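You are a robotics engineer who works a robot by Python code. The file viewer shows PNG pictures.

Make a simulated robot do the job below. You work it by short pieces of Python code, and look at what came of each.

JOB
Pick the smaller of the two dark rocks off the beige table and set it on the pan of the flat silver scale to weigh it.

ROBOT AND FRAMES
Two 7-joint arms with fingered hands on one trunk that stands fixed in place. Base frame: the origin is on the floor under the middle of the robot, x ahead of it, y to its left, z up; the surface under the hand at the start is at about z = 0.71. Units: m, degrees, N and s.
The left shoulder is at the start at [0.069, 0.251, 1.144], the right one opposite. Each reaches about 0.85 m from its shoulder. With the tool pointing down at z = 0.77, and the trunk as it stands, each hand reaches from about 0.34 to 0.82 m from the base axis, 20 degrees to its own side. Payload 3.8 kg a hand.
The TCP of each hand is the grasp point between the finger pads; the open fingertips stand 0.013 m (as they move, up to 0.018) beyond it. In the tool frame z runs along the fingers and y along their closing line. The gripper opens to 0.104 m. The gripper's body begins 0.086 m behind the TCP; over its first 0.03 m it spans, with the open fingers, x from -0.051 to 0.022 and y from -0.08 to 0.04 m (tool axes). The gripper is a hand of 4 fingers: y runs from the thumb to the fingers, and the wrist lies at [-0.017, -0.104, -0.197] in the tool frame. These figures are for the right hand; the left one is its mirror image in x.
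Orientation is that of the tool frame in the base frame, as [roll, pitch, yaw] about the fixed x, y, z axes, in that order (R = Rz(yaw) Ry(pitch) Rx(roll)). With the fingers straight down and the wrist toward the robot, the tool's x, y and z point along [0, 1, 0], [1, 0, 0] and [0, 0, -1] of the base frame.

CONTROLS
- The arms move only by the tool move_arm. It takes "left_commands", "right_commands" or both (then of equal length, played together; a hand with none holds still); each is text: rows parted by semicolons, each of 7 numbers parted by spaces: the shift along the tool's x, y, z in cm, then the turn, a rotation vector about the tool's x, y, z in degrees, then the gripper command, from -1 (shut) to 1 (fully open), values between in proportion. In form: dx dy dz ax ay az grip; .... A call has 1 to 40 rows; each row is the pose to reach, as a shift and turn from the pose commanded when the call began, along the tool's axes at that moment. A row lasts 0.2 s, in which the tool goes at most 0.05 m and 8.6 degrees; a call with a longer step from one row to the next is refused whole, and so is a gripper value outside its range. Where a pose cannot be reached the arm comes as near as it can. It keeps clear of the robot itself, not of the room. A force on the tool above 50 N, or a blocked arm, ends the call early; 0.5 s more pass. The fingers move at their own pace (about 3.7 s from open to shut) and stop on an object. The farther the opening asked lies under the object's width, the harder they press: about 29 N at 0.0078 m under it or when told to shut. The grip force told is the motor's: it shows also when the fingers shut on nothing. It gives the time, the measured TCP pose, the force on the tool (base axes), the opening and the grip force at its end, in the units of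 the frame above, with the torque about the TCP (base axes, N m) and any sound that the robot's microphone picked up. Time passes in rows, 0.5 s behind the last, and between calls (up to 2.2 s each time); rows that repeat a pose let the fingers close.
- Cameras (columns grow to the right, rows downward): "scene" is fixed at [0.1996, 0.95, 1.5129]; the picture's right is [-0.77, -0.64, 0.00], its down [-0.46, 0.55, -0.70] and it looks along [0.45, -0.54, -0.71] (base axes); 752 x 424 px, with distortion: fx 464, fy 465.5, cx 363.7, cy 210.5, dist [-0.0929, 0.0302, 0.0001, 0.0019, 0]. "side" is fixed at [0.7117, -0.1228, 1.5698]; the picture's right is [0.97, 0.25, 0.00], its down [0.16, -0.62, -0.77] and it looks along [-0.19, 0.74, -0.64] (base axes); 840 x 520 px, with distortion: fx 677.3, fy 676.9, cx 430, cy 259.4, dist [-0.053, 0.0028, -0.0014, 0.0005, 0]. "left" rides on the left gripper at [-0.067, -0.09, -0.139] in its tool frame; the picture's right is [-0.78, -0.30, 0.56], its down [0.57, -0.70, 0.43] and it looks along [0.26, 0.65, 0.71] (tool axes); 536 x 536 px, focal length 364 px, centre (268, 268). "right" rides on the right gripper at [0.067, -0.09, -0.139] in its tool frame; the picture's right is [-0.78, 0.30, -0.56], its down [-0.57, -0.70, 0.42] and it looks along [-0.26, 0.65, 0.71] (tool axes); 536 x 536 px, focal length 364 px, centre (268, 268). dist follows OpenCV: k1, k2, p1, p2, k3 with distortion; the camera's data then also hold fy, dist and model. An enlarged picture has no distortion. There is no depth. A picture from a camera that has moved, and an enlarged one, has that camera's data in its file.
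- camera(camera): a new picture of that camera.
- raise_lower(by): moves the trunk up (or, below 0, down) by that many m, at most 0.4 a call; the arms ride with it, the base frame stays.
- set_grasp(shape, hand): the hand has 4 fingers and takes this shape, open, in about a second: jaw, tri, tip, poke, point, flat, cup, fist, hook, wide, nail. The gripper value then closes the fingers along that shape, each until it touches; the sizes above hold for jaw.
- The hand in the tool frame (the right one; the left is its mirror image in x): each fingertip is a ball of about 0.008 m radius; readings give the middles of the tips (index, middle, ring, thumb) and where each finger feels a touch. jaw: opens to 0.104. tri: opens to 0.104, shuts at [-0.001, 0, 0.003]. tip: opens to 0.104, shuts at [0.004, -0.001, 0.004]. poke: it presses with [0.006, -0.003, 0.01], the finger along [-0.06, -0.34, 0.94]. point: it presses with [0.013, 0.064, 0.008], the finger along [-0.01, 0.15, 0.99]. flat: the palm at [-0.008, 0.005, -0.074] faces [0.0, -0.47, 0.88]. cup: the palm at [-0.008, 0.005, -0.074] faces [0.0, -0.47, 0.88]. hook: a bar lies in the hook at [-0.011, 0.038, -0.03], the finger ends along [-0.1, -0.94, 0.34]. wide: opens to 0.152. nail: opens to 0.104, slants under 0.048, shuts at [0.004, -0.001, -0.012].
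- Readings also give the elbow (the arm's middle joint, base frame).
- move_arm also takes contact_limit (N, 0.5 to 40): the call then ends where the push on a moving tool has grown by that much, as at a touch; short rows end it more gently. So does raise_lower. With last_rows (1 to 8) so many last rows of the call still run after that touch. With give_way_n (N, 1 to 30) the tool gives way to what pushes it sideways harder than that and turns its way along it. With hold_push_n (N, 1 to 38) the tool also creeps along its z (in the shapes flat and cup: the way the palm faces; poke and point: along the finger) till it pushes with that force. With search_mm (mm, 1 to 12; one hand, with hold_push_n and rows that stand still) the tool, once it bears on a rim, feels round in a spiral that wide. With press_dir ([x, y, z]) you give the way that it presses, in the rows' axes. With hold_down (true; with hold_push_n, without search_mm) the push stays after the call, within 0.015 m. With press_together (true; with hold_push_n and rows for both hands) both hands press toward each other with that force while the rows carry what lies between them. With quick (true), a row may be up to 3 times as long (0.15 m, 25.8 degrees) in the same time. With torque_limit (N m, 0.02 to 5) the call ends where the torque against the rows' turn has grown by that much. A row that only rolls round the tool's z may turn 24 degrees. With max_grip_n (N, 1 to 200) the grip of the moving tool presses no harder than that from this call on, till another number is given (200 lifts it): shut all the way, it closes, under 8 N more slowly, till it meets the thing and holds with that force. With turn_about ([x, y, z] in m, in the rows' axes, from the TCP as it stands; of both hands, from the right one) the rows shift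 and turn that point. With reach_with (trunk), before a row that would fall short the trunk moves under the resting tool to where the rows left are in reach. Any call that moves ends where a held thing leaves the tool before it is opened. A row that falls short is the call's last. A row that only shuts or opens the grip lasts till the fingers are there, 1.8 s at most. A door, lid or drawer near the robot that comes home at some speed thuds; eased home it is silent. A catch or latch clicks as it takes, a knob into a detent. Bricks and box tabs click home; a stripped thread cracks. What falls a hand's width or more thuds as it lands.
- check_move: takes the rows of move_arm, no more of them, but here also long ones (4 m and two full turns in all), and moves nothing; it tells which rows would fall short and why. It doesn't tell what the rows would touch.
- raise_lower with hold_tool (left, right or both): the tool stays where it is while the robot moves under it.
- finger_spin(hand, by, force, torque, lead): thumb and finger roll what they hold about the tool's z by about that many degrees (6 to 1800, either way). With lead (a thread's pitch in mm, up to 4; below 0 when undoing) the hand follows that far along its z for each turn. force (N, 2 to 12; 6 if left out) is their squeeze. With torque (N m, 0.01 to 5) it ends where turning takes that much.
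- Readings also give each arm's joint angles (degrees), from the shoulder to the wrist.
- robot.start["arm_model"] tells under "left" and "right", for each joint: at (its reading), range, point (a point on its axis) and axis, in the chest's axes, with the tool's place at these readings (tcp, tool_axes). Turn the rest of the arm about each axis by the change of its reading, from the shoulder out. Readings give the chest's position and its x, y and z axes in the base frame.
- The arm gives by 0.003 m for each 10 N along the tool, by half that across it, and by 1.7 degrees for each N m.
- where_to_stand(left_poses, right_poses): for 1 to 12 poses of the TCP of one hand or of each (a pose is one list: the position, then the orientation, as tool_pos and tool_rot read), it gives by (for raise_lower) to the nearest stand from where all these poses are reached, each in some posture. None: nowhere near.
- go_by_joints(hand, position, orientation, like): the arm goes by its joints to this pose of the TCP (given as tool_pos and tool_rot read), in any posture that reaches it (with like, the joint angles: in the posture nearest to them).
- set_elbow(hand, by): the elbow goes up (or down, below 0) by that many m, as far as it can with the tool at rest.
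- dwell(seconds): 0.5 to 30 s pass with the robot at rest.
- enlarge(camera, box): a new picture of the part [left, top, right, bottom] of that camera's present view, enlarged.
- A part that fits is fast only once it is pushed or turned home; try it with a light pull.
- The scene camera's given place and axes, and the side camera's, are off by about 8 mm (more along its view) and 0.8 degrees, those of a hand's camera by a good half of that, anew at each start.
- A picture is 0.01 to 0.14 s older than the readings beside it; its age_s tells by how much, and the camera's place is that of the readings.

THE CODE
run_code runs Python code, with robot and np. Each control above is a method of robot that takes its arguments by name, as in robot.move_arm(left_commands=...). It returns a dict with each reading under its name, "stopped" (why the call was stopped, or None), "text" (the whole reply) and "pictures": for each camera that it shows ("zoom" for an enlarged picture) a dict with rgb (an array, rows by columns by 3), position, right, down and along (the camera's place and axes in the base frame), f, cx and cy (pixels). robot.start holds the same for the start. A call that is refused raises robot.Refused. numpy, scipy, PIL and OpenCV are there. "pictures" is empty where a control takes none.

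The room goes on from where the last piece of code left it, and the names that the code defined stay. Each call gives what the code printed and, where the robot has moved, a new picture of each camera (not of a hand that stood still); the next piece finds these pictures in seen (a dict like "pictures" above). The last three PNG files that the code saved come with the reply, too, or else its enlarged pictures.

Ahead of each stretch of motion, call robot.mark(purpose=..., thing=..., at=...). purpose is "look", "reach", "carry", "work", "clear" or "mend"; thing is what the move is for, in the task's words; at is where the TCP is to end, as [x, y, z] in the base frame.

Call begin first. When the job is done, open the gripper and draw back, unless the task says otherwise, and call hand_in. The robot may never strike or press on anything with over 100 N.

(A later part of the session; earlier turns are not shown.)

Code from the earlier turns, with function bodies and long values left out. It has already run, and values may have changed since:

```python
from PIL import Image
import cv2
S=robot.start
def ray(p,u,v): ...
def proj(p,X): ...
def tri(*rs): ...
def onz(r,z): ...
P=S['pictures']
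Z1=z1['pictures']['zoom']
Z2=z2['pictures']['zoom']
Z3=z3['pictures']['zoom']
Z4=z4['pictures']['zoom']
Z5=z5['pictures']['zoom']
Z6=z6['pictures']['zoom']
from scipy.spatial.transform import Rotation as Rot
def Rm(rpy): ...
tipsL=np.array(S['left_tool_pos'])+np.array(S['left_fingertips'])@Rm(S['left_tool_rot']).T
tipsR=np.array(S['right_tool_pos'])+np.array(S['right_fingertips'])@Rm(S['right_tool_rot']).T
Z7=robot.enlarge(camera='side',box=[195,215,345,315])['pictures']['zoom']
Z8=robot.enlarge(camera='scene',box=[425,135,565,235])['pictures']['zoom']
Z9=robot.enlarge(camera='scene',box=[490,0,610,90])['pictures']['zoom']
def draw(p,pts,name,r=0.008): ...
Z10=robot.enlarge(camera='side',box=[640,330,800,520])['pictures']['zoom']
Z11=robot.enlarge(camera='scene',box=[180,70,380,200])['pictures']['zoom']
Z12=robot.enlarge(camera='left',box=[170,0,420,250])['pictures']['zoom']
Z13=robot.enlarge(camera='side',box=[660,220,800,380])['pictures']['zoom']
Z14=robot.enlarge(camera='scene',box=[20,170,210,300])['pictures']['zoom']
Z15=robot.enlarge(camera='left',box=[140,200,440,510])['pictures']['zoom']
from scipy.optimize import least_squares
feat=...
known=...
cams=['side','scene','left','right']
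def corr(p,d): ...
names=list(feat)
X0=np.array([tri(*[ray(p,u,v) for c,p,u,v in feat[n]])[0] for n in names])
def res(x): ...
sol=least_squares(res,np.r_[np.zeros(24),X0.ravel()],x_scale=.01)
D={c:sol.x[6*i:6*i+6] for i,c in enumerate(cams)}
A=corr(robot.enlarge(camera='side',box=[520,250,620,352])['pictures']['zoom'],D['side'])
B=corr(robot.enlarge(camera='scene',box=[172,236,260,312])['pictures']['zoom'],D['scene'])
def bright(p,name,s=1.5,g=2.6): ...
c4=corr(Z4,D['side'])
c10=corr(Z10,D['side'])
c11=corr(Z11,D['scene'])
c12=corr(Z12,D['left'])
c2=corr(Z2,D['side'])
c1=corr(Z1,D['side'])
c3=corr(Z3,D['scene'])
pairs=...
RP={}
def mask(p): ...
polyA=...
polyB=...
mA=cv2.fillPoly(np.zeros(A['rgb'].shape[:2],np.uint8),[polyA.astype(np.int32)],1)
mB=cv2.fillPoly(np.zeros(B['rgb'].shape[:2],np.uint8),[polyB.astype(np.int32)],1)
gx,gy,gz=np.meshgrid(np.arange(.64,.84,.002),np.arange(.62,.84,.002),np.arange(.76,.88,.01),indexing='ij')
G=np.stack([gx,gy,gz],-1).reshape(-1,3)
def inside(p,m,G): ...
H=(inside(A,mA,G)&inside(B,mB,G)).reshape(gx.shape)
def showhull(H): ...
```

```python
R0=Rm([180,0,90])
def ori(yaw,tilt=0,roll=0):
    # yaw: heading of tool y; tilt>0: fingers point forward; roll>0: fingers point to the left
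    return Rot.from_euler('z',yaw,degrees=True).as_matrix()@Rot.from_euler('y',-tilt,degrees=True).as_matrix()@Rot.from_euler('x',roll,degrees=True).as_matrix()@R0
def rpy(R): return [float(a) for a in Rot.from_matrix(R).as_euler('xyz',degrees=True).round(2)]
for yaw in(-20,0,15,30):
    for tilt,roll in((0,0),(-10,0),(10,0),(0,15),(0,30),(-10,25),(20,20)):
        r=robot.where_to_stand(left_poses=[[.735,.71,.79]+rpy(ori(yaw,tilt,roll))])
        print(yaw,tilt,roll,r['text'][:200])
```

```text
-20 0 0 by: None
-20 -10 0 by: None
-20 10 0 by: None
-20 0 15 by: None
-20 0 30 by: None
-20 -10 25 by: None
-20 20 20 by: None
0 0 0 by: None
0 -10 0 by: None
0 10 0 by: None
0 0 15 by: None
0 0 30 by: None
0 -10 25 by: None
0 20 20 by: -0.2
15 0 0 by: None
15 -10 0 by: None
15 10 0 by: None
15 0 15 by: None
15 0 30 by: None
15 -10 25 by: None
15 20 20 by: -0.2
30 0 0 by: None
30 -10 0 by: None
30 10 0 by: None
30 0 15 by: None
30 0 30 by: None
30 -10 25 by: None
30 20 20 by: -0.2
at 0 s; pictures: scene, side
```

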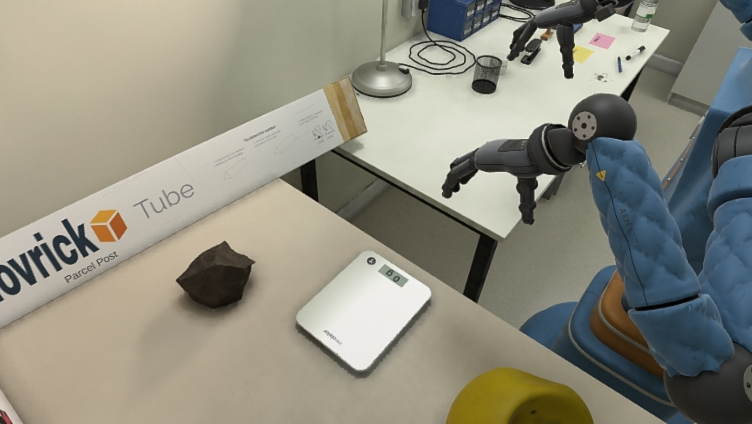

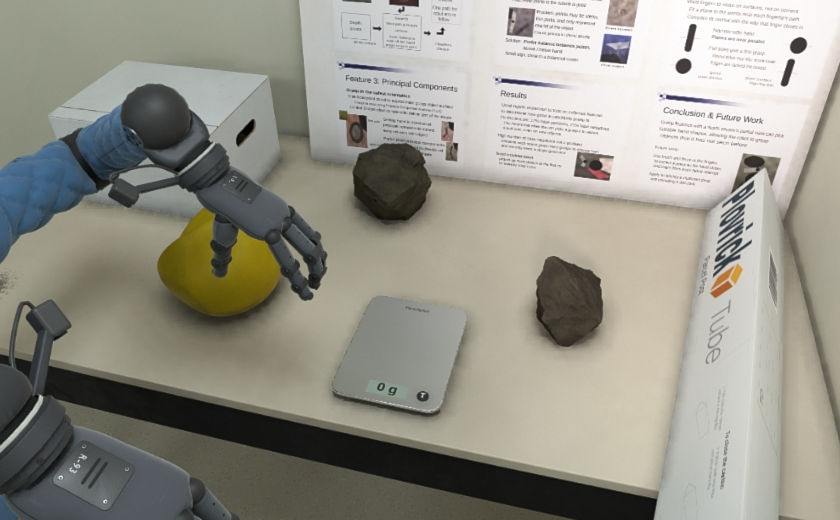

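```python
import time
t=time.time()
for yaw in(-30,-15,0,15):
    for tilt in(0,10,20,30):
        row=[]
        for roll in(20,30,40,50,60):
            r=robot.where_to_stand(left_poses=[[.735,.71,.795]+rpy(ori(yaw,tilt,roll))])
            row.append(r['by'])
        print(yaw,tilt,row)
print(time.time()-t)
```

```text
-30 0 [None, None, None, -0.2, -0.2]
-30 10 [None, None, None, -0.2, -0.2]
-30 20 [None, None, -0.2, -0.2, -0.2]
-30 30 [None, None, -0.2, -0.2, -0.2]
-15 0 [None, None, None, -0.2, -0.2]
-15 10 [None, None, -0.2, -0.2, -0.2]
-15 20 [None, -0.2, -0.2, -0.2, -0.2]
-15 30 [None, -0.2, -0.2, -0.2, -0.2]
0 0 [None, None, None, -0.2, -0.2]
0 10 [None, -0.2, -0.2, -0.2, -0.2]
0 20 [-0.2, -0.2, -0.2, -0.2, -0.2]
0 30 [-0.2, -0.2, -0.2, -0.2, -0.2]
15 0 [None, None, None, None, None]
15 10 [None, -0.2, -0.2, -0.2, -0.2]
15 20 [-0.2, -0.2, -0.2, -0.2, -0.2]
15 30 [-0.2, -0.2, -0.2, -0.2, -0.2]
9.217267274856567
at 0 s; pictures: scene, side
```

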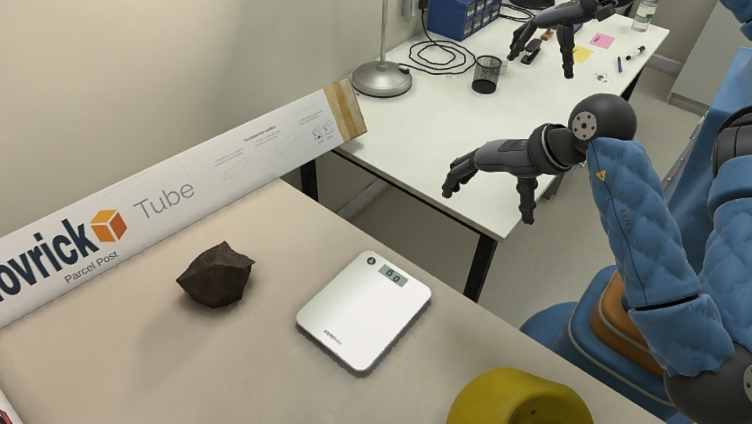

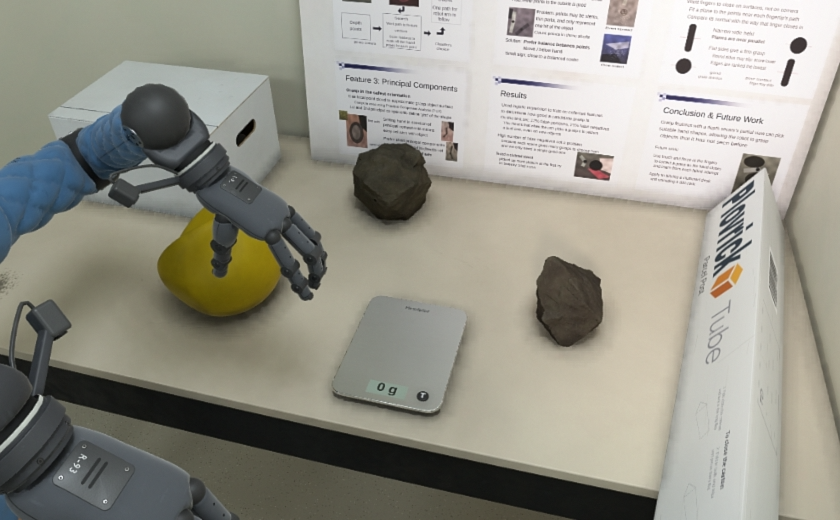

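```python
WL=np.array([.017,-.104,-.197])
def q_wrist(w,R):
    p=np.array(w)-R@WL
    return robot.where_to_stand(left_poses=[[float(a) for a in p]+rpy(R)])['by']
Rq=ori(0,30,0)
for z in(.5,.7,.85,.95,1.05,1.2):
    print(z,[(round(x,2),q_wrist([x,.25,z],Rq)) for x in np.arange(.60,.92,.02)])
```

```text
0.5 [(np.float64(0.6), None), (np.float64(0.62), None), (np.float64(0.64), None), (np.float64(0.66), None), (np.float64(0.68), None), (np.float64(0.7), None), (np.float64(0.72), None), (np.float64(0.74), None), (np.float64(0.76), None), (np.float64(0.78), None), (np.float64(0.8), None), (np.float64(0.82), None), (np.float64(0.84), None), (np.float64(0.86), None), (np.float64(0.88), None), (np.float64(0.9), None), (np.float64(0.92), None)]
0.7 [(np.float64(0.6), -0.2), (np.float64(0.62), -0.2), (np.float64(0.64), -0.2), (np.float64(0.66), -0.2), (np.float64(0.68), -0.2), (np.float64(0.7), None), (np.float64(0.72), None), (np.float64(0.74), None), (np.float64(0.76), None), (np.float64(0.78), None), (np.float64(0.8), None), (np.float64(0.82), None), (np.float64(0.84), None), (np.float64(0.86), None), (np.float64(0.88), None), (np.float64(0.9), None), (np.float64(0.92), None)]
0.85 [(np.float64(0.6), -0.2), (np.float64(0.62), -0.2), (np.float64(0.64), -0.2), (np.float64(0.66), -0.2), (np.float64(0.68), -0.2), (np.float64(0.7), -0.2), (np.float64(0.72), -0.2), (np.float64(0.74), None), (np.float64(0.76), None), (np.float64(0.78), None), (np.float64(0.8), None), (np.float64(0.82), None), (np.float64(0.84), None), (np.float64(0.86), None), (np.float64(0.88), None), (np.float64(0.9), None), (np.float64(0.92), None)]
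0.95 [(np.float64(0.6), -0.2), (np.float64(0.62), -0.2), (np.float64(0.64), -0.2), (np.float64(0.66), -0.2), (np.float64(0.68), -0.2), (np.float64(0.7), -0.2), (np.float64(0.72), -0.2), (np.float64(0.74), -0.2), (np.float64(0.76), None), (np.float64(0.78), None), (np.float64(0.8), None), (np.float64(0.82), None), (np.float64(0.84), None), (np.float64(0.86), None), (np.float64(0.88), None), (np.float64(0.9), None), (np.float64(0.92), None)]
1.05 [(np.float64(0.6), -0.1), (np.float64(0.62), -0.2), (np.float64(0.64), -0.2), (np.float64(0.66), -0.2), (np.float64(0.68), -0.2), (np.float64(0.7), -0.2), (np.float64(0.72), -0.2), (np.float64(0.74), None), (np.float64(0.76), None), (np.float64(0.78), None), (np.float64(0.8), None), (np.float64(0.82), None), (np.float64(0.84), None), (np.float64(0.86), None), (np.float64(0.88), None), (np.float64(0.9), None), (np.float64(0.92), None)]
1.2 [(np.float64(0.6), -0.1), (np.float64(0.62), -0.1), (np.float64(0.64), -0.1), (np.float64(0.66), -0.1), (np.float64(0.68), -0.2), (np.float64(0.7), None), (np.float64(0.72), None), (np.float64(0.74), None), (np.float64(0.76), None), (np.float64(0.78), None), (np.float64(0.8), None), (np.float64(0.82), None), (np.float64(0.84), None), (np.float64(0.86), None), (np.float64(0.88), None), (np.float64(0.9), None), (np.float64(0.92), None)]
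at 0 s; pictures: scene, side
```

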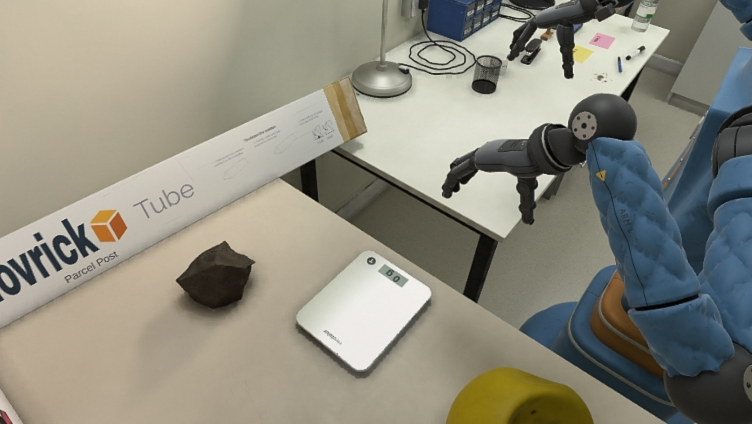

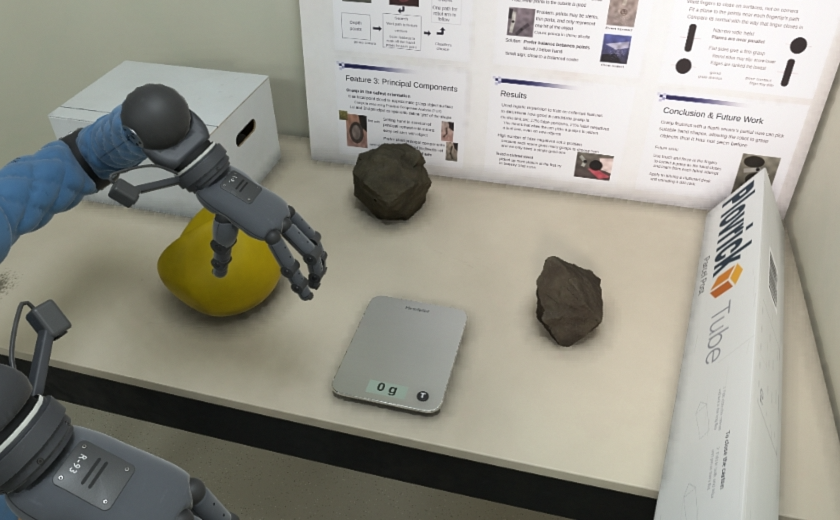

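```python
CS=corr(P['side'],D['side']);CC=corr(P['scene'],D['scene'])
print('yellow',tri(ray(CS,221,258),ray(CC,520,440)))
for z in(.8,.83,.86):print(z,onz(ray(CS,158,265),z),onz(ray(CS,281,265),z),onz(ray(CS,221,317),z),onz(ray(CS,210,205),z))
print('white corner',onz(ray(CC,503,240),.71),onz(ray(CC,668,31),.71),'beige edge',onz(ray(CS,0,357),.76),onz(ray(CS,650,490),.76))
print('box',[onz(ray(CS,*uv),.76) for uv in((275,170),(200,222),(80,200))])
for yaw in(100,110,120,130,140):
    for tilt in(0,8):
        print(yaw,tilt,[robot.where_to_stand(left_poses=[[.733,.715,.81]+rpy(ori(yaw,tilt,roll))])['by'] for roll in(-30,-40,-50,-60,-70)])
Y1=robot.enlarge(camera='side',box=[100,160,340,340])['pictures']['zoom']
Y2=robot.enlarge(camera='scene',box=[420,240,752,424])['pictures']['zoom']
Image.fromarray(Y1['rgb']).save('a.png');Image.fromarray(Y2['rgb']).save('b.png')
```

```text
yellow (array([0.1545, 0.6438, 0.8428]), [0.0004, 0.0004])
0.8 [0.0205 0.6432 0.8   ] [0.2341 0.6971 0.8   ] [0.1923 0.5519 0.8   ] [0.0216 0.8332 0.8   ]
0.83 [0.0474 0.6135 0.83  ] [0.2527 0.6653 0.83  ] [0.2125 0.5258 0.83  ] [0.0484 0.7961 0.83  ]
0.86 [0.0743 0.5838 0.86  ] [0.2713 0.6334 0.86  ] [0.2327 0.4996 0.86  ] [0.0753 0.759  0.86  ]
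white corner [0.3847 0.2042 0.71  ] [ 0.3877 -1.3254  0.71  ] beige edge [-0.1448  0.4108  0.76  ] [0.877 0.426 0.76 ]
box [array([0.062 , 1.0406, 0.76  ]), array([-0.0051,  0.8238,  0.76  ]), array([-0.2965,  0.8324,  0.76  ])]
100 0 [None, -0.2, -0.2, -0.2, -0.2]
100 8 [-0.2, -0.2, -0.2, -0.2, -0.2]
110 0 [None, -0.2, -0.2, -0.2, -0.2]
110 8 [None, -0.2, -0.2, -0.2, -0.2]
120 0 [None, None, -0.2, -0.2, -0.2]
120 8 [None, None, -0.2, -0.2, -0.2]
130 0 [None, None, None, -0.2, -0.2]
130 8 [None, None, None, -0.2, -0.2]
140 0 [None, None, None, None, None]
140 8 [None, None, None, None, None]
at 0 s; pictures: scene, side, a.png, b.png
```

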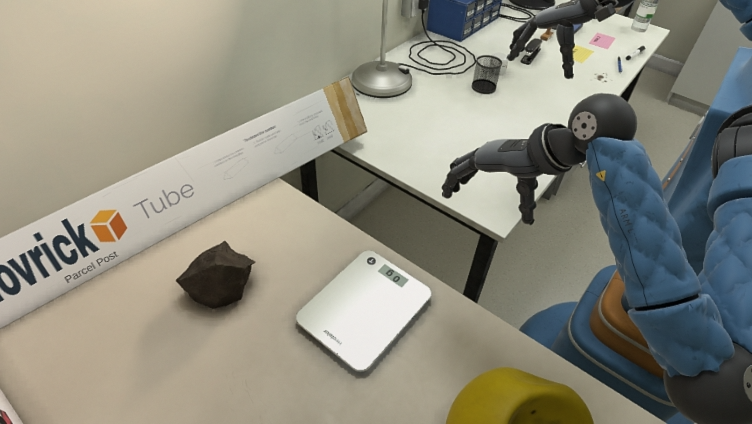

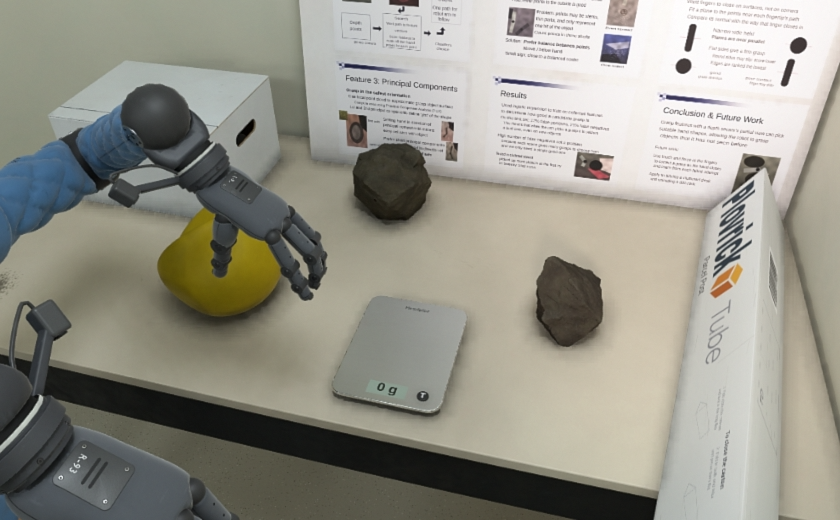

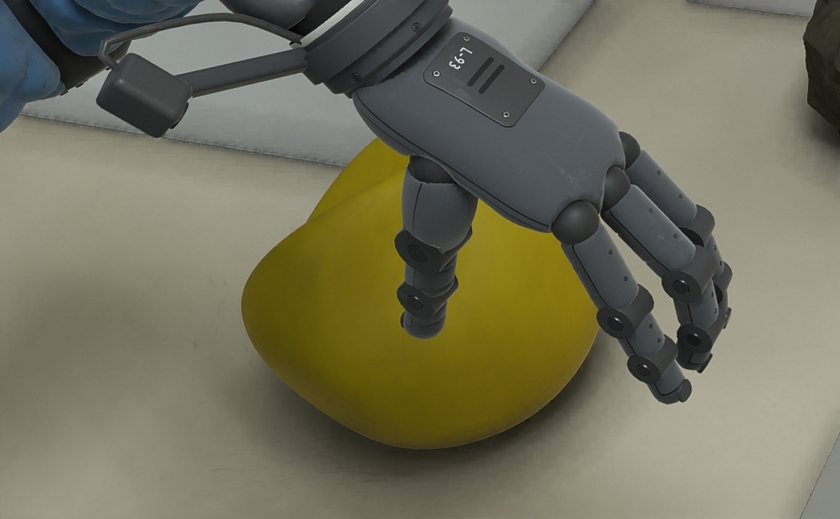

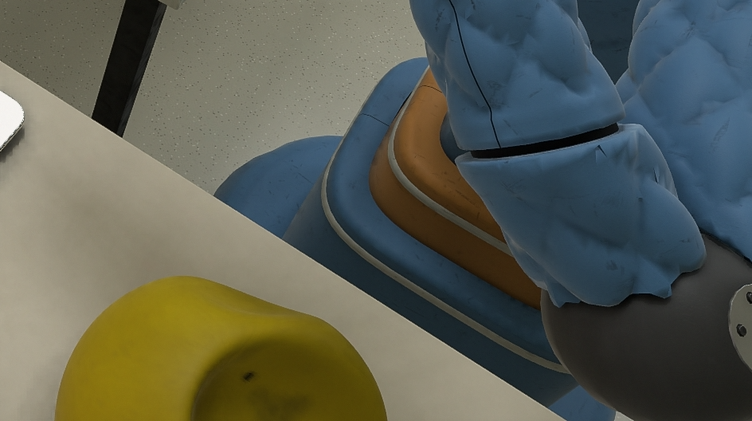

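```python
AM=S['arm_model']['left'];q0=np.array(AM['at']);rng=np.array(AM['range']);PT=np.array(AM['point']);AX=np.array(AM['axis']);AX/=np.linalg.norm(AX,axis=1)[:,None]
def fk(q,ch):
    R=np.eye(3);t=np.zeros(3);pts=[]
    for i in range(7):
        pts.append(R@PT[i]+t)
        Ri=Rot.from_rotvec(AX[i]*np.radians(q[i]-q0[i])).as_matrix()
        t=t+R@(PT[i]-Ri@PT[i]);R=R@Ri
    cp,cR=ch
    return cR@(R@np.array(AM['tcp'])+t)+cp,cR@R@np.array(AM['tool_axes']).T,np.array(pts)@cR.T+cp
def chest(r):return np.array(r['chest position']),np.array(r['chest axes']).T
ch0=chest(S);print(fk(q0,ch0))
chL=(np.array([.12,0,.95]),Rot.from_euler('y',15,degrees=True).as_matrix())
def ik(p,R,ch,qi,w=1e-4):
    def f(q):
        a,b,_=fk(q,ch);return np.r_[(a-p)*10,Rot.from_matrix(b@R.T).as_rotvec()*2,(q-qi)*w]
    s=least_squares(f,np.clip(qi,rng[:,0]+.1,rng[:,1]-.1),bounds=(rng[:,0],rng[:,1]),max_nfev=60)
    return s.x,np.linalg.norm(s.fun[:6])
from scipy.spatial.transform import Slerp
def interp(p0,Ra,p1,Rb,s):
    return p0+(p1-p0)*s,Ra@Rot.from_rotvec(Rot.from_matrix(Ra.T@Rb).as_rotvec()*s).as_matrix()
np.set_printoptions(suppress=True,linewidth=160)
Rg=ori(115,0,-52);pg=np.array([.733,.715,.81])
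pa=np.array([.60,.655,1.09])
q=q0.copy()
for s in np.linspace(0,1,16):
    p,R=interp(np.array(S['left_tool_pos']),Rm(S['left_tool_rot']),pa,Rg,s);q,e=ik(p,R,ch0,q)
    print(round(s,2),q.round(0),round(e,3),fk(q,ch0)[2][[3,5]].round(3).tolist())
for nm,p in(('pre',pa-[0,0,.2]),('grasp',pg),('lift',pg+[-.03,-.015,.06]),('mid',np.array([.6,.65,.87])),('place',np.array([.492,.595,.83]))):
    q,e=ik(p,Rg,chL,q);print(nm,q.round(0),round(e,3),fk(q,chL)[2][[3,5]].round(3).tolist())
```

```text
(array([0.35909404, 0.42964864, 1.02538702]), array([[ 6.57300000e-04,  1.00001688e+00,  1.81120000e-03],
       [ 1.00000544e+00, -6.78200000e-04,  1.76036000e-03],
       [ 1.66906000e-03,  1.81137000e-03, -1.00002276e+00]]), array([[0.06929248, 0.18059464, 1.14385453],
       [0.0693332 , 0.24969496, 1.14393524],
       [0.04916463, 0.34015348, 1.11624674],
       [0.02695134, 0.56077396, 1.0649028 ],
       [0.10921121, 0.5416458 , 1.11785079],
       [0.25435935, 0.44618952, 1.22172883],
       [0.28756081, 0.4463116 , 1.17786479]]))
0.0 [-29.  70.  65. 137.  80. -88.  28.] 0.0 [[0.028, 0.561, 1.066], [0.258, 0.449, 1.22]]
0.07 [-28.  69.  64. 135.  75. -86.  33.] 0.0 [[0.026, 0.56, 1.062], [0.261, 0.458, 1.217]]
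0.13 [-28.  69.  64. 134.  71. -84.  39.] 0.0 [[0.026, 0.56, 1.061], [0.265, 0.465, 1.214]]
0.2 [-28.  69.  62. 132.  66. -82.  45.] 0.0 [[0.027, 0.56, 1.06], [0.27, 0.47, 1.21]]
0.27 [-27.  69.  60. 131.  61. -80.  53.] 0.0 [[0.03, 0.56, 1.062], [0.277, 0.473, 1.207]]
0.33 [-27.  71.  58. 129.  56. -79.  61.] 0.0 [[0.035, 0.562, 1.066], [0.286, 0.476, 1.203]]
0.4 [-26.  72.  56. 128.  51. -78.  70.] 0.0 [[0.042, 0.564, 1.072], [0.298, 0.477, 1.199]]
0.47 [-26.  75.  53. 126.  46. -77.  79.] 0.0 [[0.05, 0.567, 1.081], [0.311, 0.477, 1.196]]
0.53 [-25.  78.  50. 123.  41. -77.  90.] 0.0 [[0.06, 0.57, 1.095], [0.327, 0.477, 1.193]]
0.6 [-26.  82.  47. 120.  38. -78. 101.] 0.0 [[0.072, 0.572, 1.112], [0.345, 0.477, 1.191]]
0.67 [-27.  86.  45. 117.  36. -78. 112.] 0.0 [[0.087, 0.573, 1.133], [0.365, 0.478, 1.19]]
0.73 [-29.  92.  44. 113.  35. -79. 123.] 0.0 [[0.105, 0.571, 1.156], [0.387, 0.478, 1.189]]
0.8 [-32.  98.  43. 108.  36. -79. 133.] 0.0 [[0.126, 0.567, 1.178], [0.412, 0.479, 1.19]]
0.87 [-36. 103.  44. 102.  38. -80. 142.] 0.0 [[0.149, 0.559, 1.197], [0.438, 0.482, 1.191]]
0.93 [-39. 109.  45.  95.  41. -80. 150.] 0.0 [[0.174, 0.548, 1.212], [0.465, 0.485, 1.194]]
1.0 [-44. 114.  46.  87.  44. -81. 157.] 0.0 [[0.2, 0.535, 1.223], [0.494, 0.491, 1.198]]
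pre [-33.  99.  51. 102.  36. -90. 152.] 0.0 [[0.205, 0.563, 0.984], [0.494, 0.491, 0.998]]
grasp [-58. 126.  48.  55.  50. -59. 157.] 0.0 [[0.342, 0.495, 0.989], [0.627, 0.551, 0.918]]
lift [-46. 120.  48.  69.  47. -69. 154.] 0.0 [[0.301, 0.518, 1.017], [0.597, 0.536, 0.978]]
mid [-36.  99.  51. 104.  35. -89. 155.] 0.0 [[0.206, 0.563, 0.98], [0.494, 0.486, 0.978]]
place [ -38.   80.   54.  132.   26. -103.  157.] 0.0 [[0.123, 0.571, 0.915], [0.386, 0.431, 0.938]]
at 0 s; pictures: none, as the robot has not moved
```

```python
def ik_el(p,R,ch,qi,ez):
    def f(q):
        a,b,pts=fk(q,ch);return np.r_[(a-p)*10,Rot.from_matrix(b@R.T).as_rotvec()*2,(pts[3][2]-ez)*.5,(q-qi)*1e-5]
    s=least_squares(f,np.clip(qi,rng[:,0]+.1,rng[:,1]-.1),bounds=(rng[:,0],rng[:,1]),max_nfev=100)
    return s.x,np.linalg.norm(s.fun[:6])
for nm,p,ch,ezs in(('grasp',pg,chL,(.82,.86,.9,.95,1.0,1.04)),('mid',np.array([.62,.66,.88]),chL,(.8,.9,1.0,1.05,1.1,1.15)),('placeHi',np.array([.492,.595,.83]),ch0,(.88,.95,1.0,1.05,1.1,1.15))):
    for ez in ezs:
        qq,e=ik_el(p,Rg,ch,np.array([-36,99,51,90,35,-80,150.]),ez);print(nm,qq.round(0),round(e,3),fk(qq,ch)[2][3].round(3))
def rows_from(p0,Ra,poses,grips):
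    out=[]
    for (p,R),g in zip(poses,grips):
        d=Ra.T@(p-p0)*100;a=np.degrees(Rot.from_matrix(Ra.T@R).as_rotvec())
        out.append(' '.join('%.3f'%v for v in [*d,*a,g]))
    return '; '.join(out)
p0=np.array(S['left_tool_pos']);Ra=Rm(S['left_tool_rot'])
poses=[interp(p0,Ra,pa,Rg,s) for s in np.linspace(0,1,21)[1:]]
print(robot.check_move(left_commands=rows_from(p0,Ra,poses,[1]*20))['text'])
```

```text
grasp [-66. 124.  65.  55.  42. -63. 152.] 0.001 [0.336 0.503 0.967]
grasp [-66. 124.  65.  55.  42. -63. 152.] 0.001 [0.336 0.503 0.967]
grasp [-66. 124.  65.  55.  42. -63. 152.] 0.0 [0.336 0.503 0.967]
grasp [-66. 124.  65.  55.  42. -63. 152.] 0.0 [0.336 0.503 0.967]
grasp [-55. 128.  40.  55.  54. -56. 159.] 0.0 [0.346 0.489 1.   ]
grasp [-47. 142.   5.  55.  78. -42. 167.] 0.0 [0.375 0.447 1.04 ]
mid [-66. 101.  86.  98.  32. -90. 149.] 0.001 [0.224 0.56  0.959]
mid [-66. 101.  86.  98.  32. -90. 149.] 0.0 [0.224 0.56  0.959]
mid [-31. 104.  45.  98.  39. -85. 156.] 0.0 [0.222 0.556 1.   ]
mid [-14. 113.  19.  98.  46. -78. 164.] 0.0 [0.226 0.542 1.05 ]
mid [-10. 124.   4.  98.  54. -68. 172.] 0.0 [0.238 0.516 1.099]
mid [ -9. 124.   4.  98.  54. -68. 172.] 0.004 [0.238 0.515 1.1  ]
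placeHi [-66.  98.  44. 108.  29. -74. 172.] 0.552 [0.139 0.566 1.142]
placeHi [-66.  98.  44. 108.  29. -75. 172.] 0.552 [0.14  0.566 1.142]
placeHi [-66.  98.  44. 108.  29. -75. 172.] 0.552 [0.14  0.566 1.142]
placeHi [-66.  98.  44. 108.  29. -75. 172.] 0.552 [0.14  0.566 1.142]
placeHi [-66.  98.  44. 108.  29. -75. 172.] 0.552 [0.14  0.566 1.142]
placeHi [-66.  98.  44. 108.  29. -75. 172.] 0.552 [0.14  0.566 1.142]
every row is in reach
left fingertips at the last pose, as now bent (base frame): [[0.582, 0.711, 1.1], [0.57, 0.707, 1.082], [0.554, 0.699, 1.065], [0.625, 0.6, 1.092]]
at 0 s; pictures: scene, side
```

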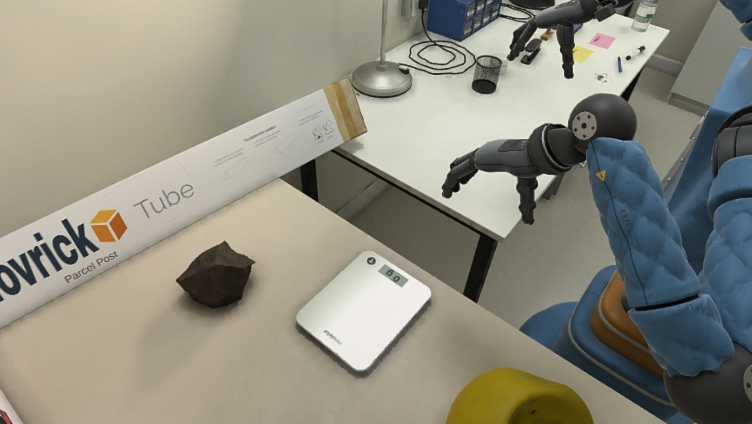

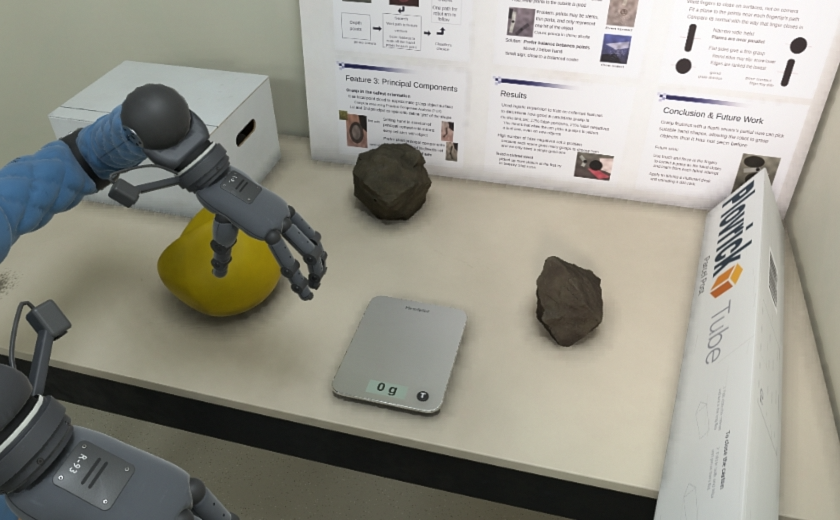

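```python
def chz(by): 
    s=-by/.2;return (ch0[0]+(chL[0]-ch0[0])*s,Rot.from_euler('y',7.7+7.3*s,degrees=True).as_matrix())
def clear(pts):
    seg=np.vstack([np.linspace(pts[1],pts[3],12),np.linspace(pts[3],pts[5],12)])
    # yellow: rounded cylinder r .11, top .955
    dr=np.linalg.norm(seg[:,:2]-[.155,.644],axis=1)-.06;dz=seg[:,2]-.905
    dy=np.hypot(np.maximum(dr,0),np.maximum(dz,0))-.05
    dt=np.hypot(np.maximum(.415-seg[:,1],0),np.maximum(seg[:,2]-.76,0))
    return round(float(dy.min()-.06),3),round(float(dt.min()-.06),3)
rs=np.random.RandomState(0)
def allsol(p,R,ch,n=40):
    out=[]
    for i in range(n):
        qq,e=ik(p,R,ch,rs.uniform(rng[:,0],rng[:,1]),1e-6)
        if e<.005:out.append(qq)
    return out
for nm,p,R,ch in(('grasp',pg,Rg,chL),('place0',np.array([.492,.595,.83]),Rg,ch0),('place-.1',np.array([.492,.595,.83]),Rg,chz(-.1)),('place-.2',np.array([.492,.595,.83]),Rg,chL),('place-.2 y150',np.array([.492,.595,.83]),ori(150,0,-52),chL),('place0 y90',np.array([.492,.595,.83]),ori(90,0,-52),ch0)):
    print(nm)
    so=allsol(p,R,ch,24);so.sort(key=lambda q:(q[5]>0,fk(q,ch)[2][3][2]))
    for qq in so:
        pts=fk(qq,ch)[2];print('  ',qq.round(0),pts[3].round(2),clear(pts))
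```

```text
grasp
   [ 73.  24.  23.  55. -41. -63.  98.] [0.4  0.39 0.82] (0.169, 0.001)
   [ 75.  20.  32.  55. -48. -60.  94.] [0.41 0.37 0.82] (0.182, 0.014)
   [ 74.  48. -28.  55.  -1. -73. 124.] [0.34 0.48 0.85] (0.082, 0.033)
   [ 93.   6.  74.  55. -85. -38.  82.] [0.45 0.31 0.89] (0.215, 0.081)
   [ 85.  55. -58.  55.  16. -71. 136.] [0.33 0.5  0.89] (0.059, 0.074)
   [-54. 129.  37.  55.  56. -55. 160.] [0.35 0.49 1.  ] (0.102, 0.098)
   [122.  13. 131.  55. 164. -16. 136.] [0.44 0.34 1.02] (0.21, 0.098)
   [122.  13. 132.  55. 163. -16. 136.] [0.44 0.34 1.02] (0.21, 0.098)
   [122.  13. 132.  55. 162. -16. 137.] [0.44 0.34 1.02] (0.21, 0.098)
   [122.  14. 134.  55. 157. -16. 140.] [0.44 0.34 1.02] (0.209, 0.098)
   [123.  14. 135.  55. 153. -17. 143.] [0.43 0.35 1.02] (0.208, 0.098)
   [ 71.  29.  14.  55. 147.  67. -77.] [0.38 0.41 0.81] (0.151, -0.005)
   [ 79.  14.  44.  55. 121.  54. -91.] [0.42 0.35 0.83] (0.197, 0.034)
   [ 90.   8.  67.  55. 102.  42. -98.] [0.44 0.32 0.87] (0.212, 0.071)
   [ 98.   5.  84.  55.  85.  32. -99.] [0.45 0.31 0.91] (0.217, 0.095)
   [112.   7. 112.  55.  41.  18. -82.] [0.45 0.32 0.98] (0.217, 0.098)
   [ -48.  137.   15.   55. -110.   47.  -15.] [0.37 0.46 1.03] (0.134, 0.098)
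   [ -47.  143.    3.   55. -101.   41.  -12.] [0.38 0.44 1.04] (0.153, 0.098)
place0
   [ 23.  -5.  40. 106. -40. -59.  91.] [0.18 0.24 0.84] (0.145, 0.091)
   [  7.  30.  10. 106. -24. -82. 128.] [0.1  0.41 0.87] (0.056, 0.046)
   [ 47. -22.  70. 106. -40. -38.  59.] [0.27 0.15 0.91] (0.147, 0.116)
   [ 14.  64. -25. 106.  -0. -90. 164.] [0.11 0.53 1.  ] (-0.006, 0.118)
   [ 23.  70. -40. 106.   5. -89. 172.] [0.13 0.55 1.03] (0.012, 0.118)
   [  74.   76. -101.  106.   15.  -87. -172.] [0.17 0.56 1.1 ] (0.058, 0.118)
   [  90.   74. -120.  106.   18.  -85. -167.] [0.18 0.55 1.11] (0.071, 0.118)
   [ -65.  115.   26.  106.   26.  -80. -154.] [0.22 0.54 1.16] (0.105, 0.118)
   [  7.  33.   8. 106. 158.  83. -49.] [0.09 0.43 0.87] (0.047, 0.054)
   [  6.  36.   5. 106. 160.  84. -45.] [0.09 0.44 0.89] (0.033, 0.065)
   [  6.  42.   1. 106. 164.  86. -40.] [0.09 0.47 0.9 ] (0.015, 0.083)
   [  6.  42.   0. 106. 164.  86. -39.] [0.09 0.47 0.9 ] (0.014, 0.085)
   [  6.  42.   0. 106. 164.  86. -39.] [0.09 0.47 0.9 ] (0.014, 0.085)
   [  77.   76. -105.  106. -164.   86.    9.] [0.17 0.55 1.1 ] (0.06, 0.118)
   [  77.   76. -105.  106. -164.   86.    9.] [0.17 0.55 1.1 ] (0.06, 0.118)
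   [  85.   75. -114.  106. -163.   86.   11.] [0.17 0.55 1.11] (0.066, 0.118)
   [ 110.   68. -147.  106. -156.   82.   22.] [0.21 0.54 1.15] (0.096, 0.118)
   [ 103.   -8.  137.  106. -148.   29.  113.] [0.39 0.22 1.15] (0.147, 0.118)
place-.1
   [ 20.  15.  28. 122. -28. -87.  96.] [0.17 0.34 0.74] (0.115, -0.002)
   [ 15.  24.  22. 122. -22. -92. 107.] [0.15 0.39 0.76] (0.077, -0.038)
   [ 35.  -7.  44. 122. -37. -72.  72.] [0.25 0.23 0.76] (0.147, 0.062)
   [  9.  40.  15. 122. -12. -97. 124.] [0.12 0.46 0.8 ] (0.014, -0.017)
   [  2.  78.  -5. 122.  13. -97. 165.] [0.12 0.56 0.97] (-0.038, 0.118)
   [  5.  82.  -9. 122.  16. -96. 169.] [0.13 0.57 0.99] (-0.023, 0.118)
   [  7.  83. -13. 122.  17. -95. 170.] [0.13 0.57 1.  ] (-0.016, 0.118)
   [ -21.  104.    3.  122.   27.  -87. -170.] [0.17 0.56 1.1 ] (0.056, 0.118)
   [135.   5. 147. 122.  33. -40. -95.] [0.38 0.3  1.2 ] (0.147, 0.118)
   [ -29.  141.  -15.  122.   39.  -65. -135.] [0.28 0.46 1.22] (0.142, 0.118)
   [ -29.  143.  -16.  122.   39.  -64. -134.] [0.29 0.45 1.22] (0.143, 0.118)
   [ 25.   5.  33. 122. 148.  81. -94.] [0.2  0.3  0.74] (0.139, 0.028)
   [  35.   -7.   44.  122.  143.   71. -108.] [0.25 0.23 0.76] (0.147, 0.063)
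   [ 14.  26.  21. 122. 158.  92. -72.] [0.15 0.4  0.76] (0.071, -0.045)
   [  17.   86.  -24.  122. -162.   95.   -7.] [0.13 0.57 1.01] (-0.006, 0.118)
   [101. -23. 111. 122. 164.  31. 169.] [0.41 0.15 1.03] (0.147, 0.118)
   [101. -23. 111. 122. 164.  31. 169.] [0.41 0.15 1.03] (0.147, 0.118)
   [101. -23. 111. 122. 164.  31. 169.] [0.41 0.15 1.03] (0.147, 0.118)
   [101. -23. 111. 122. 164.  31. 169.] [0.41 0.15 1.03] (0.147, 0.118)
   [ -28.  141.  -15.  122. -141.   65.   44.] [0.28 0.46 1.22] (0.142, 0.118)
place-.2
   [ 41.   9.  36. 132. -32. -97.  70.] [0.3  0.32 0.67] (0.146, -0.004)
   [ 42.   9.  36. 132. -33. -96.  69.] [0.3  0.31 0.68] (0.147, -0.001)
   [ 44.   5.  38. 132. -35. -94.  65.] [0.31 0.3  0.68] (0.147, 0.008)
   [ 47.   2.  41. 132. -37. -91.  61.] [0.33 0.28 0.69] (0.147, 0.02)
   [ 64. -14.  55. 132. -44. -75.  42.] [0.39 0.2  0.75] (0.147, 0.071)
   [   2.   66.   25.  132.   13. -110.  138.] [0.14 0.55 0.82] (-0.072, 0.004)
   [ 67.  99. -57. 132.  32. -97. 168.] [0.13 0.57 0.98] (-0.038, 0.118)
   [ 58. 100. -50. 132.  33. -96. 169.] [0.13 0.57 0.99] (-0.029, 0.118)
   [  18.  119.  -24.  132.   41.  -82. -172.] [0.15 0.54 1.09] (0.061, 0.118)
   [  18.  119.  -24.  132.   41.  -82. -172.] [0.15 0.54 1.09] (0.061, 0.118)
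   [  17.  120.  -23.  132.   42.  -81. -171.] [0.16 0.53 1.1 ] (0.065, 0.118)
   [  17.  120.  -23.  132.   42.  -81. -171.] [0.16 0.53 1.1 ] (0.066, 0.118)
   [   5.  138.  -24.  132.   45.  -66. -155.] [0.2  0.47 1.17] (0.12, 0.118)
   [154.  -3. 136. 132.  21. -31. -91.] [0.36 0.25 1.18] (0.147, 0.118)
   [ 160.    4.  141.  132.   30.  -35. -107.] [0.34 0.29 1.2 ] (0.147, 0.118)
   [  40.   11.   35.  132.  149.   98. -108.] [0.29 0.33 0.67] (0.145, -0.009)
   [ 31.  25.  29. 132. 158. 106. -93.] [0.24 0.4  0.68] (0.092, -0.051)
   [  78.  -21.   67.  132.  135.   64. -150.] [0.42 0.16 0.82] (0.147, 0.096)
   [ 121.   98. -106.  132. -152.  101.  -20.] [0.12 0.57 0.93] (-0.075, 0.114)
   [  53.  101.  -46.  132. -146.   95.  -10.] [0.13 0.57 0.99] (-0.023, 0.118)
   [  21.  116.  -24.  132. -140.   84.    5.] [0.15 0.54 1.08] (0.049, 0.118)
   [  16.  121.  -23.  132. -138.   80.   10.] [0.16 0.53 1.1 ] (0.069, 0.118)
   [  14.  124.  -23.  132. -137.   78.   12.] [0.16 0.52 1.12] (0.078, 0.118)
   [ 153.   -3.  135.  132. -160.   31.   90.] [0.37 0.25 1.18] (0.147, 0.118)
place-.2 y150
   [  50.    8.   22.  113.  -71. -105.   97.] [0.34 0.3  0.7 ] (0.207, 0.021)
   [ 52.   2.  27. 113. -75. -99.  95.] [0.35 0.28 0.71] (0.22, 0.038)
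   [ 53.   2.  27. 113. -75. -98.  94.] [0.36 0.27 0.71] (0.221, 0.04)
   [ -20.  124.   15.  113.   70. -106. -154.] [0.26 0.51 1.08] (0.096, 0.118)
   [136. -21. 128. 113. 160. -24. 169.] [0.41 0.16 1.09] (0.228, 0.118)
   [136. -20. 129. 113. 156. -24. 172.] [0.41 0.16 1.09] (0.228, 0.118)
   [ -17.  147.   -5.  113.   85.  -82. -148.] [0.3  0.43 1.16] (0.183, 0.118)
   [ 48.  14.  18. 113. 115. 112. -81.] [0.33 0.34 0.7 ] (0.182, 0.002)
   [ 47.  17.  16. 113. 117. 114. -79.] [0.32 0.35 0.7 ] (0.17, -0.007)
   [ 52.   3.  26. 113. 106.  99. -85.] [0.35 0.28 0.71] (0.219, 0.037)
   [ 74. -22.  55. 113.  84.  64. -88.] [0.41 0.15 0.8 ] (0.228, 0.104)
   [ 75. -23.  56. 113.  84.  63. -88.] [0.41 0.15 0.81] (0.228, 0.105)
   [ -21.  121.   18.  113. -112.  109.   25.] [0.26 0.52 1.07] (0.084, 0.118)
   [134. -22. 125. 113. -13.  23. -17.] [0.41 0.15 1.08] (0.228, 0.118)
   [-17. 146.  -5. 113. -95.  82.  32.] [0.3  0.43 1.16] (0.182, 0.118)
   [-17. 147.  -5. 113. -95.  81.  32.] [0.3  0.43 1.16] (0.183, 0.118)
place0 y90
   [ -1.  26.  27. 109.  -1. -57.  97.] [0.05 0.4  0.86] (0.029, 0.039)
   [ 73. -14. 105. 109.   1. -57. -18.] [0.36 0.2  1.  ] (0.063, 0.118)
   [-12.  82. -13. 109.  -1. -58. 172.] [0.08 0.57 1.09] (0.014, 0.118)
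   [-12.  82. -14. 109.  -1. -58. 172.] [0.08 0.57 1.09] (0.014, 0.118)
   [-11.  83. -14. 109.  -1. -58. 172.] [0.08 0.57 1.09] (0.014, 0.118)
   [-11.  83. -14. 109.  -1. -58. 172.] [0.08 0.57 1.09] (0.014, 0.118)
   [-11.  83. -14. 109.  -1. -58. 172.] [0.08 0.57 1.09] (0.014, 0.118)
   [-11.  83. -14. 109.  -1. -58. 172.] [0.08 0.57 1.09] (0.014, 0.118)
   [ -45.  114.   -4.  109.   -0.  -58. -149.] [0.19 0.55 1.2 ] (0.056, 0.118)
   [113.  17. 147. 109.   1. -58. -83.] [0.37 0.36 1.2 ] (0.063, 0.118)
at 0 s; pictures: none, as the robot has not moved
```

```python
def ik_j(p,R,ch,qi,j,val):
    def f(q):
        a,b,pts=fk(q,ch);return np.r_[(a-p)*10,Rot.from_matrix(b@R.T).as_rotvec()*2,(q[j]-val)*.003,(q-qi)*1e-5]
    s=least_squares(f,np.clip(qi,rng[:,0]+.1,rng[:,1]-.1),bounds=(rng[:,0],rng[:,1]),max_nfev=100)
    return s.x,np.linalg.norm(s.fun[:6])
for roll,tilt in((-40,0),(-40,8),(-52,0)):
    for nm,p,yaws in(('grasp',pg,(112,)),('mid',np.array([.62,.66,.87]),(100,112,125)),('place',np.array([.492,.595,.83]),(85,100,115,130,145))):
        for yaw in yaws:
            qq,e=ik_j(p,ori(yaw,tilt,roll),chL,np.array([-10,120,0,110,40,-70,165.]),6,168);pts=fk(qq,chL)[2]
            print(roll,tilt,nm,yaw,qq.round(0),round(e,3),pts[3].round(2),pts[5].round(2),clear(pts))
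```

```text
-40 0 grasp 112 [-50. 139.  16.  45.  90. -48. 139.] 0.023 [0.38 0.45 1.03] [0.64 0.56 0.95] (0.142, 0.128)
-40 0 mid 100 [-10. 147. -22.  94.  77. -30. 159.] 0.008 [0.27 0.43 1.18] [0.5  0.53 1.01] (0.18, 0.189)
-40 0 mid 112 [-14. 147. -15.  91.  84. -44. 162.] 0.004 [0.29 0.43 1.17] [0.53 0.51 1.01] (0.182, 0.189)
-40 0 mid 125 [-19. 146.  -8.  85.  90. -58. 164.] 0.002 [0.31 0.43 1.15] [0.57 0.49 1.01] (0.179, 0.189)
-40 0 place 85 [ 26. 135. -43. 127.  38. -36. 168.] 0.0 [0.12 0.49 1.16] [0.34 0.5  0.97] (0.066, 0.15)
-40 0 place 100 [ 25. 128. -32. 128.  49. -59. 168.] 0.0 [0.13 0.51 1.14] [0.37 0.47 0.97] (0.08, 0.15)
-40 0 place 115 [ 23. 113. -18. 126.  53. -87. 168.] 0.0 [0.15 0.55 1.07] [0.41 0.44 0.97] (0.046, 0.15)
-40 0 place 130 [ -22.   97.   38.  120.   49. -114.  168.] 0.0 [0.19 0.57 0.98] [0.45 0.43 0.97] (-0.033, 0.142)
-40 0 place 145 [ -26.  103.   40.  110.   59. -115.  172.] 0.292 [0.21 0.56 1.  ] [0.49 0.45 0.98] (-0.004, 0.153)
-40 8 grasp 112 [-51. 145.   6.  47.  90. -47. 144.] 0.019 [0.39 0.43 1.03] [0.65 0.55 0.93] (0.159, 0.112)
-40 8 mid 100 [-11. 147. -20.  97.  65. -38. 167.] 0.0 [0.28 0.43 1.17] [0.5  0.51 0.99] (0.182, 0.174)
-40 8 mid 112 [-16. 147. -13.  92.  76. -51. 166.] 0.001 [0.3  0.43 1.16] [0.54 0.49 0.99] (0.182, 0.174)
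-40 8 mid 125 [-22. 147.  -5.  84.  84. -64. 165.] 0.001 [0.32 0.43 1.14] [0.58 0.48 0.99] (0.181, 0.174)
-40 8 place 85 [ 28. 131. -43. 131.  30. -48. 168.] 0.0 [0.11 0.5  1.14] [0.34 0.48 0.95] (0.061, 0.134)
-40 8 place 100 [ 23. 124. -30. 131.  42. -70. 168.] 0.0 [0.14 0.52 1.12] [0.38 0.45 0.95] (0.072, 0.134)
-40 8 place 115 [ 13. 112. -11. 127.  48. -94. 168.] 0.0 [0.17 0.55 1.06] [0.42 0.42 0.95] (0.044, 0.134)
-40 8 place 130 [ -20.  104.   29.  119.   50. -115.  171.] 0.001 [0.21 0.56 1.01] [0.46 0.41 0.95] (0.0, 0.134)
-40 8 place 145 [ -24.  111.   32.  107.   62. -115.  172.] 0.304 [0.24 0.54 1.03] [0.51 0.43 0.97] (0.034, 0.151)
-52 0 grasp 112 [-46. 141.   3.  57.  76. -39. 168.] 0.0 [0.37 0.45 1.05] [0.62 0.56 0.92] (0.149, 0.098)
-52 0 mid 100 [  1. 122. -10. 101.  46. -51. 168.] 0.0 [0.2  0.52 1.1 ] [0.48 0.53 0.98] (0.088, 0.158)
-52 0 mid 112 [ -9. 117.   7.  99.  48. -70. 168.] 0.0 [0.22 0.53 1.07] [0.51 0.5  0.98] (0.07, 0.158)
-52 0 mid 125 [-31. 114.  36.  93.  46. -89. 168.] 0.0 [0.26 0.54 1.03] [0.54 0.48 0.98] (0.044, 0.158)
-52 0 place 85 [ 52. 123. -59. 130.  24. -44. 168.] 0.0 [0.06 0.53 1.08] [0.32 0.51 0.94] (0.01, 0.118)
-52 0 place 100 [ 55. 113. -54. 133.  31. -70. 168.] 0.0 [0.08 0.55 1.04] [0.35 0.46 0.94] (0.007, 0.118)
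-52 0 place 115 [ 65.  99. -56. 132.  32. -97. 168.] 0.0 [0.13 0.57 0.98] [0.39 0.43 0.94] (-0.036, 0.118)
-52 0 place 130 [ 103.   88.  -90.  126.   33. -115.  172.] 0.048 [0.17 0.57 0.95] [0.43 0.41 0.94] (-0.066, 0.119)
-52 0 place 145 [ -56.   94.   71.  118.   39. -115.  172.] 0.465 [0.19 0.57 0.95] [0.45 0.44 0.95] (-0.057, 0.131)
at 0 s; pictures: none, as the robot has not moved
```

```python
Rg=ori(114,0,-50)
pre=pg-Rg[:,2]*.135;pa=pre+[0,0,.22];print(pre,pa)
qa,e=ik_j(pa,Rg,ch0,np.array([-30,128,10,80,-120,60,-10.]),1,128);print(qa.round(1),e)
for s in np.linspace(0,1,11):
    qq=q0+(qa-q0)*s;a,b,pts=fk(qq,ch0);print(round(s,1),a.round(3),'z',b[:,2].round(2),'el',pts[3].round(2),'cam',(a+b@[-.067,-.09,-.139]).round(2),clear(pts))
q=qa.copy()
for nm,p,R in(('pre',pre,Rg),('grasp',pg,Rg),('lift',pg+[-.02,-.01,.06],Rg),('mid',np.array([.6,.65,.88]),Rg),('over',np.array([.492,.595,.87]),Rg),('place',np.array([.492,.595,.83]),Rg)):
    q,e=ik(p,R,chz(-.22),q);pts=fk(q,chz(-.22))[2];print(nm,q.round(0),round(e,3),pts[3].round(3),clear(pts))
print(robot.check_move(left_commands='0 0 -1 0 0 0 1').keys())
```

```text
[0.63852478 0.67293692 0.89677633] [0.63852478 0.67293692 1.11677633]
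[ -38.2  128.    29.5   70.7 -118.9   67.3  -27.2] 3.186465309594339e-07
0.0 [0.359 0.43  1.025] z [ 0.  0. -1.] el [0.03 0.56 1.06] cam [0.27 0.36 1.16] (0.075, 0.245)
0.1 [0.447 0.489 1.068] z [ 0.29  0.26 -0.92] el [0.05 0.57 1.09] cam [0.32 0.39 1.15] (0.089, 0.27)
0.2 [0.515 0.534 1.128] z [ 0.51  0.53 -0.68] el [0.07 0.57 1.11] cam [0.37 0.43 1.14] (0.106, 0.294)
0.3 [0.566 0.549 1.192] z [ 0.66  0.69 -0.3 ] el [0.09 0.57 1.14] cam [0.42 0.46 1.14] (0.127, 0.318)
0.4 [0.606 0.528 1.239] z [0.76 0.65 0.1 ] el [0.11 0.57 1.16] cam [0.46 0.5  1.14] (0.148, 0.332)
0.5 [0.638 0.486 1.247] z [0.83 0.39 0.39] el [0.13 0.57 1.18] cam [0.49 0.53 1.16] (0.17, 0.342)
0.6 [0.664 0.45  1.213] z [0.9  0.03 0.44] el [0.15 0.56 1.2 ] cam [0.52 0.55 1.18] (0.189, 0.349)
0.7 [0.678 0.449 1.149] z [ 0.94 -0.26  0.22] el [0.17 0.55 1.22] cam [0.55 0.56 1.2 ] (0.208, 0.354)
0.8 [0.679 0.497 1.089] z [ 0.93 -0.33 -0.16] el [0.2  0.53 1.24] cam [0.58 0.57 1.22] (0.226, 0.357)
0.9 [0.665 0.583 1.071] z [ 0.85 -0.11 -0.51] el [0.22 0.51 1.26] cam [0.6  0.57 1.24] (0.242, 0.358)
1.0 [0.639 0.673 1.117] z [ 0.7   0.31 -0.64] el [0.24 0.49 1.27] cam [0.62 0.56 1.26] (0.257, 0.358)
pre [ -16.  113.   27.   91. -130.   78.  -27.] 0.0 [0.237 0.541 1.031] (0.035, 0.153)
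grasp [ -48.  129.   35.   57. -121.   56.  -25.] 0.0 [0.346 0.49  0.999] (0.096, 0.103)
lift [ -37.  125.   34.   65. -122.   63.  -29.] 0.0 [0.315 0.503 1.029] (0.086, 0.157)
mid [  -5.  106.   20.  103. -135.   85.  -24.] 0.0 [0.204 0.555 1.011] (0.003, 0.145)
over [  32.  122.  -24.  131. -128.   81.   -5.] 0.0 [0.124 0.528 1.09 ] (0.069, 0.163)
place [  28.  118.  -27.  132. -135.   82.   -0.] 0.0 [0.137 0.539 1.07 ] (0.045, 0.123)
dict_keys(['stopped', 'text', 'every row is in reach', 'left fingertips at the last pose, as now bent (base frame)', 'pictures'])
at 0 s; pictures: scene, side
```

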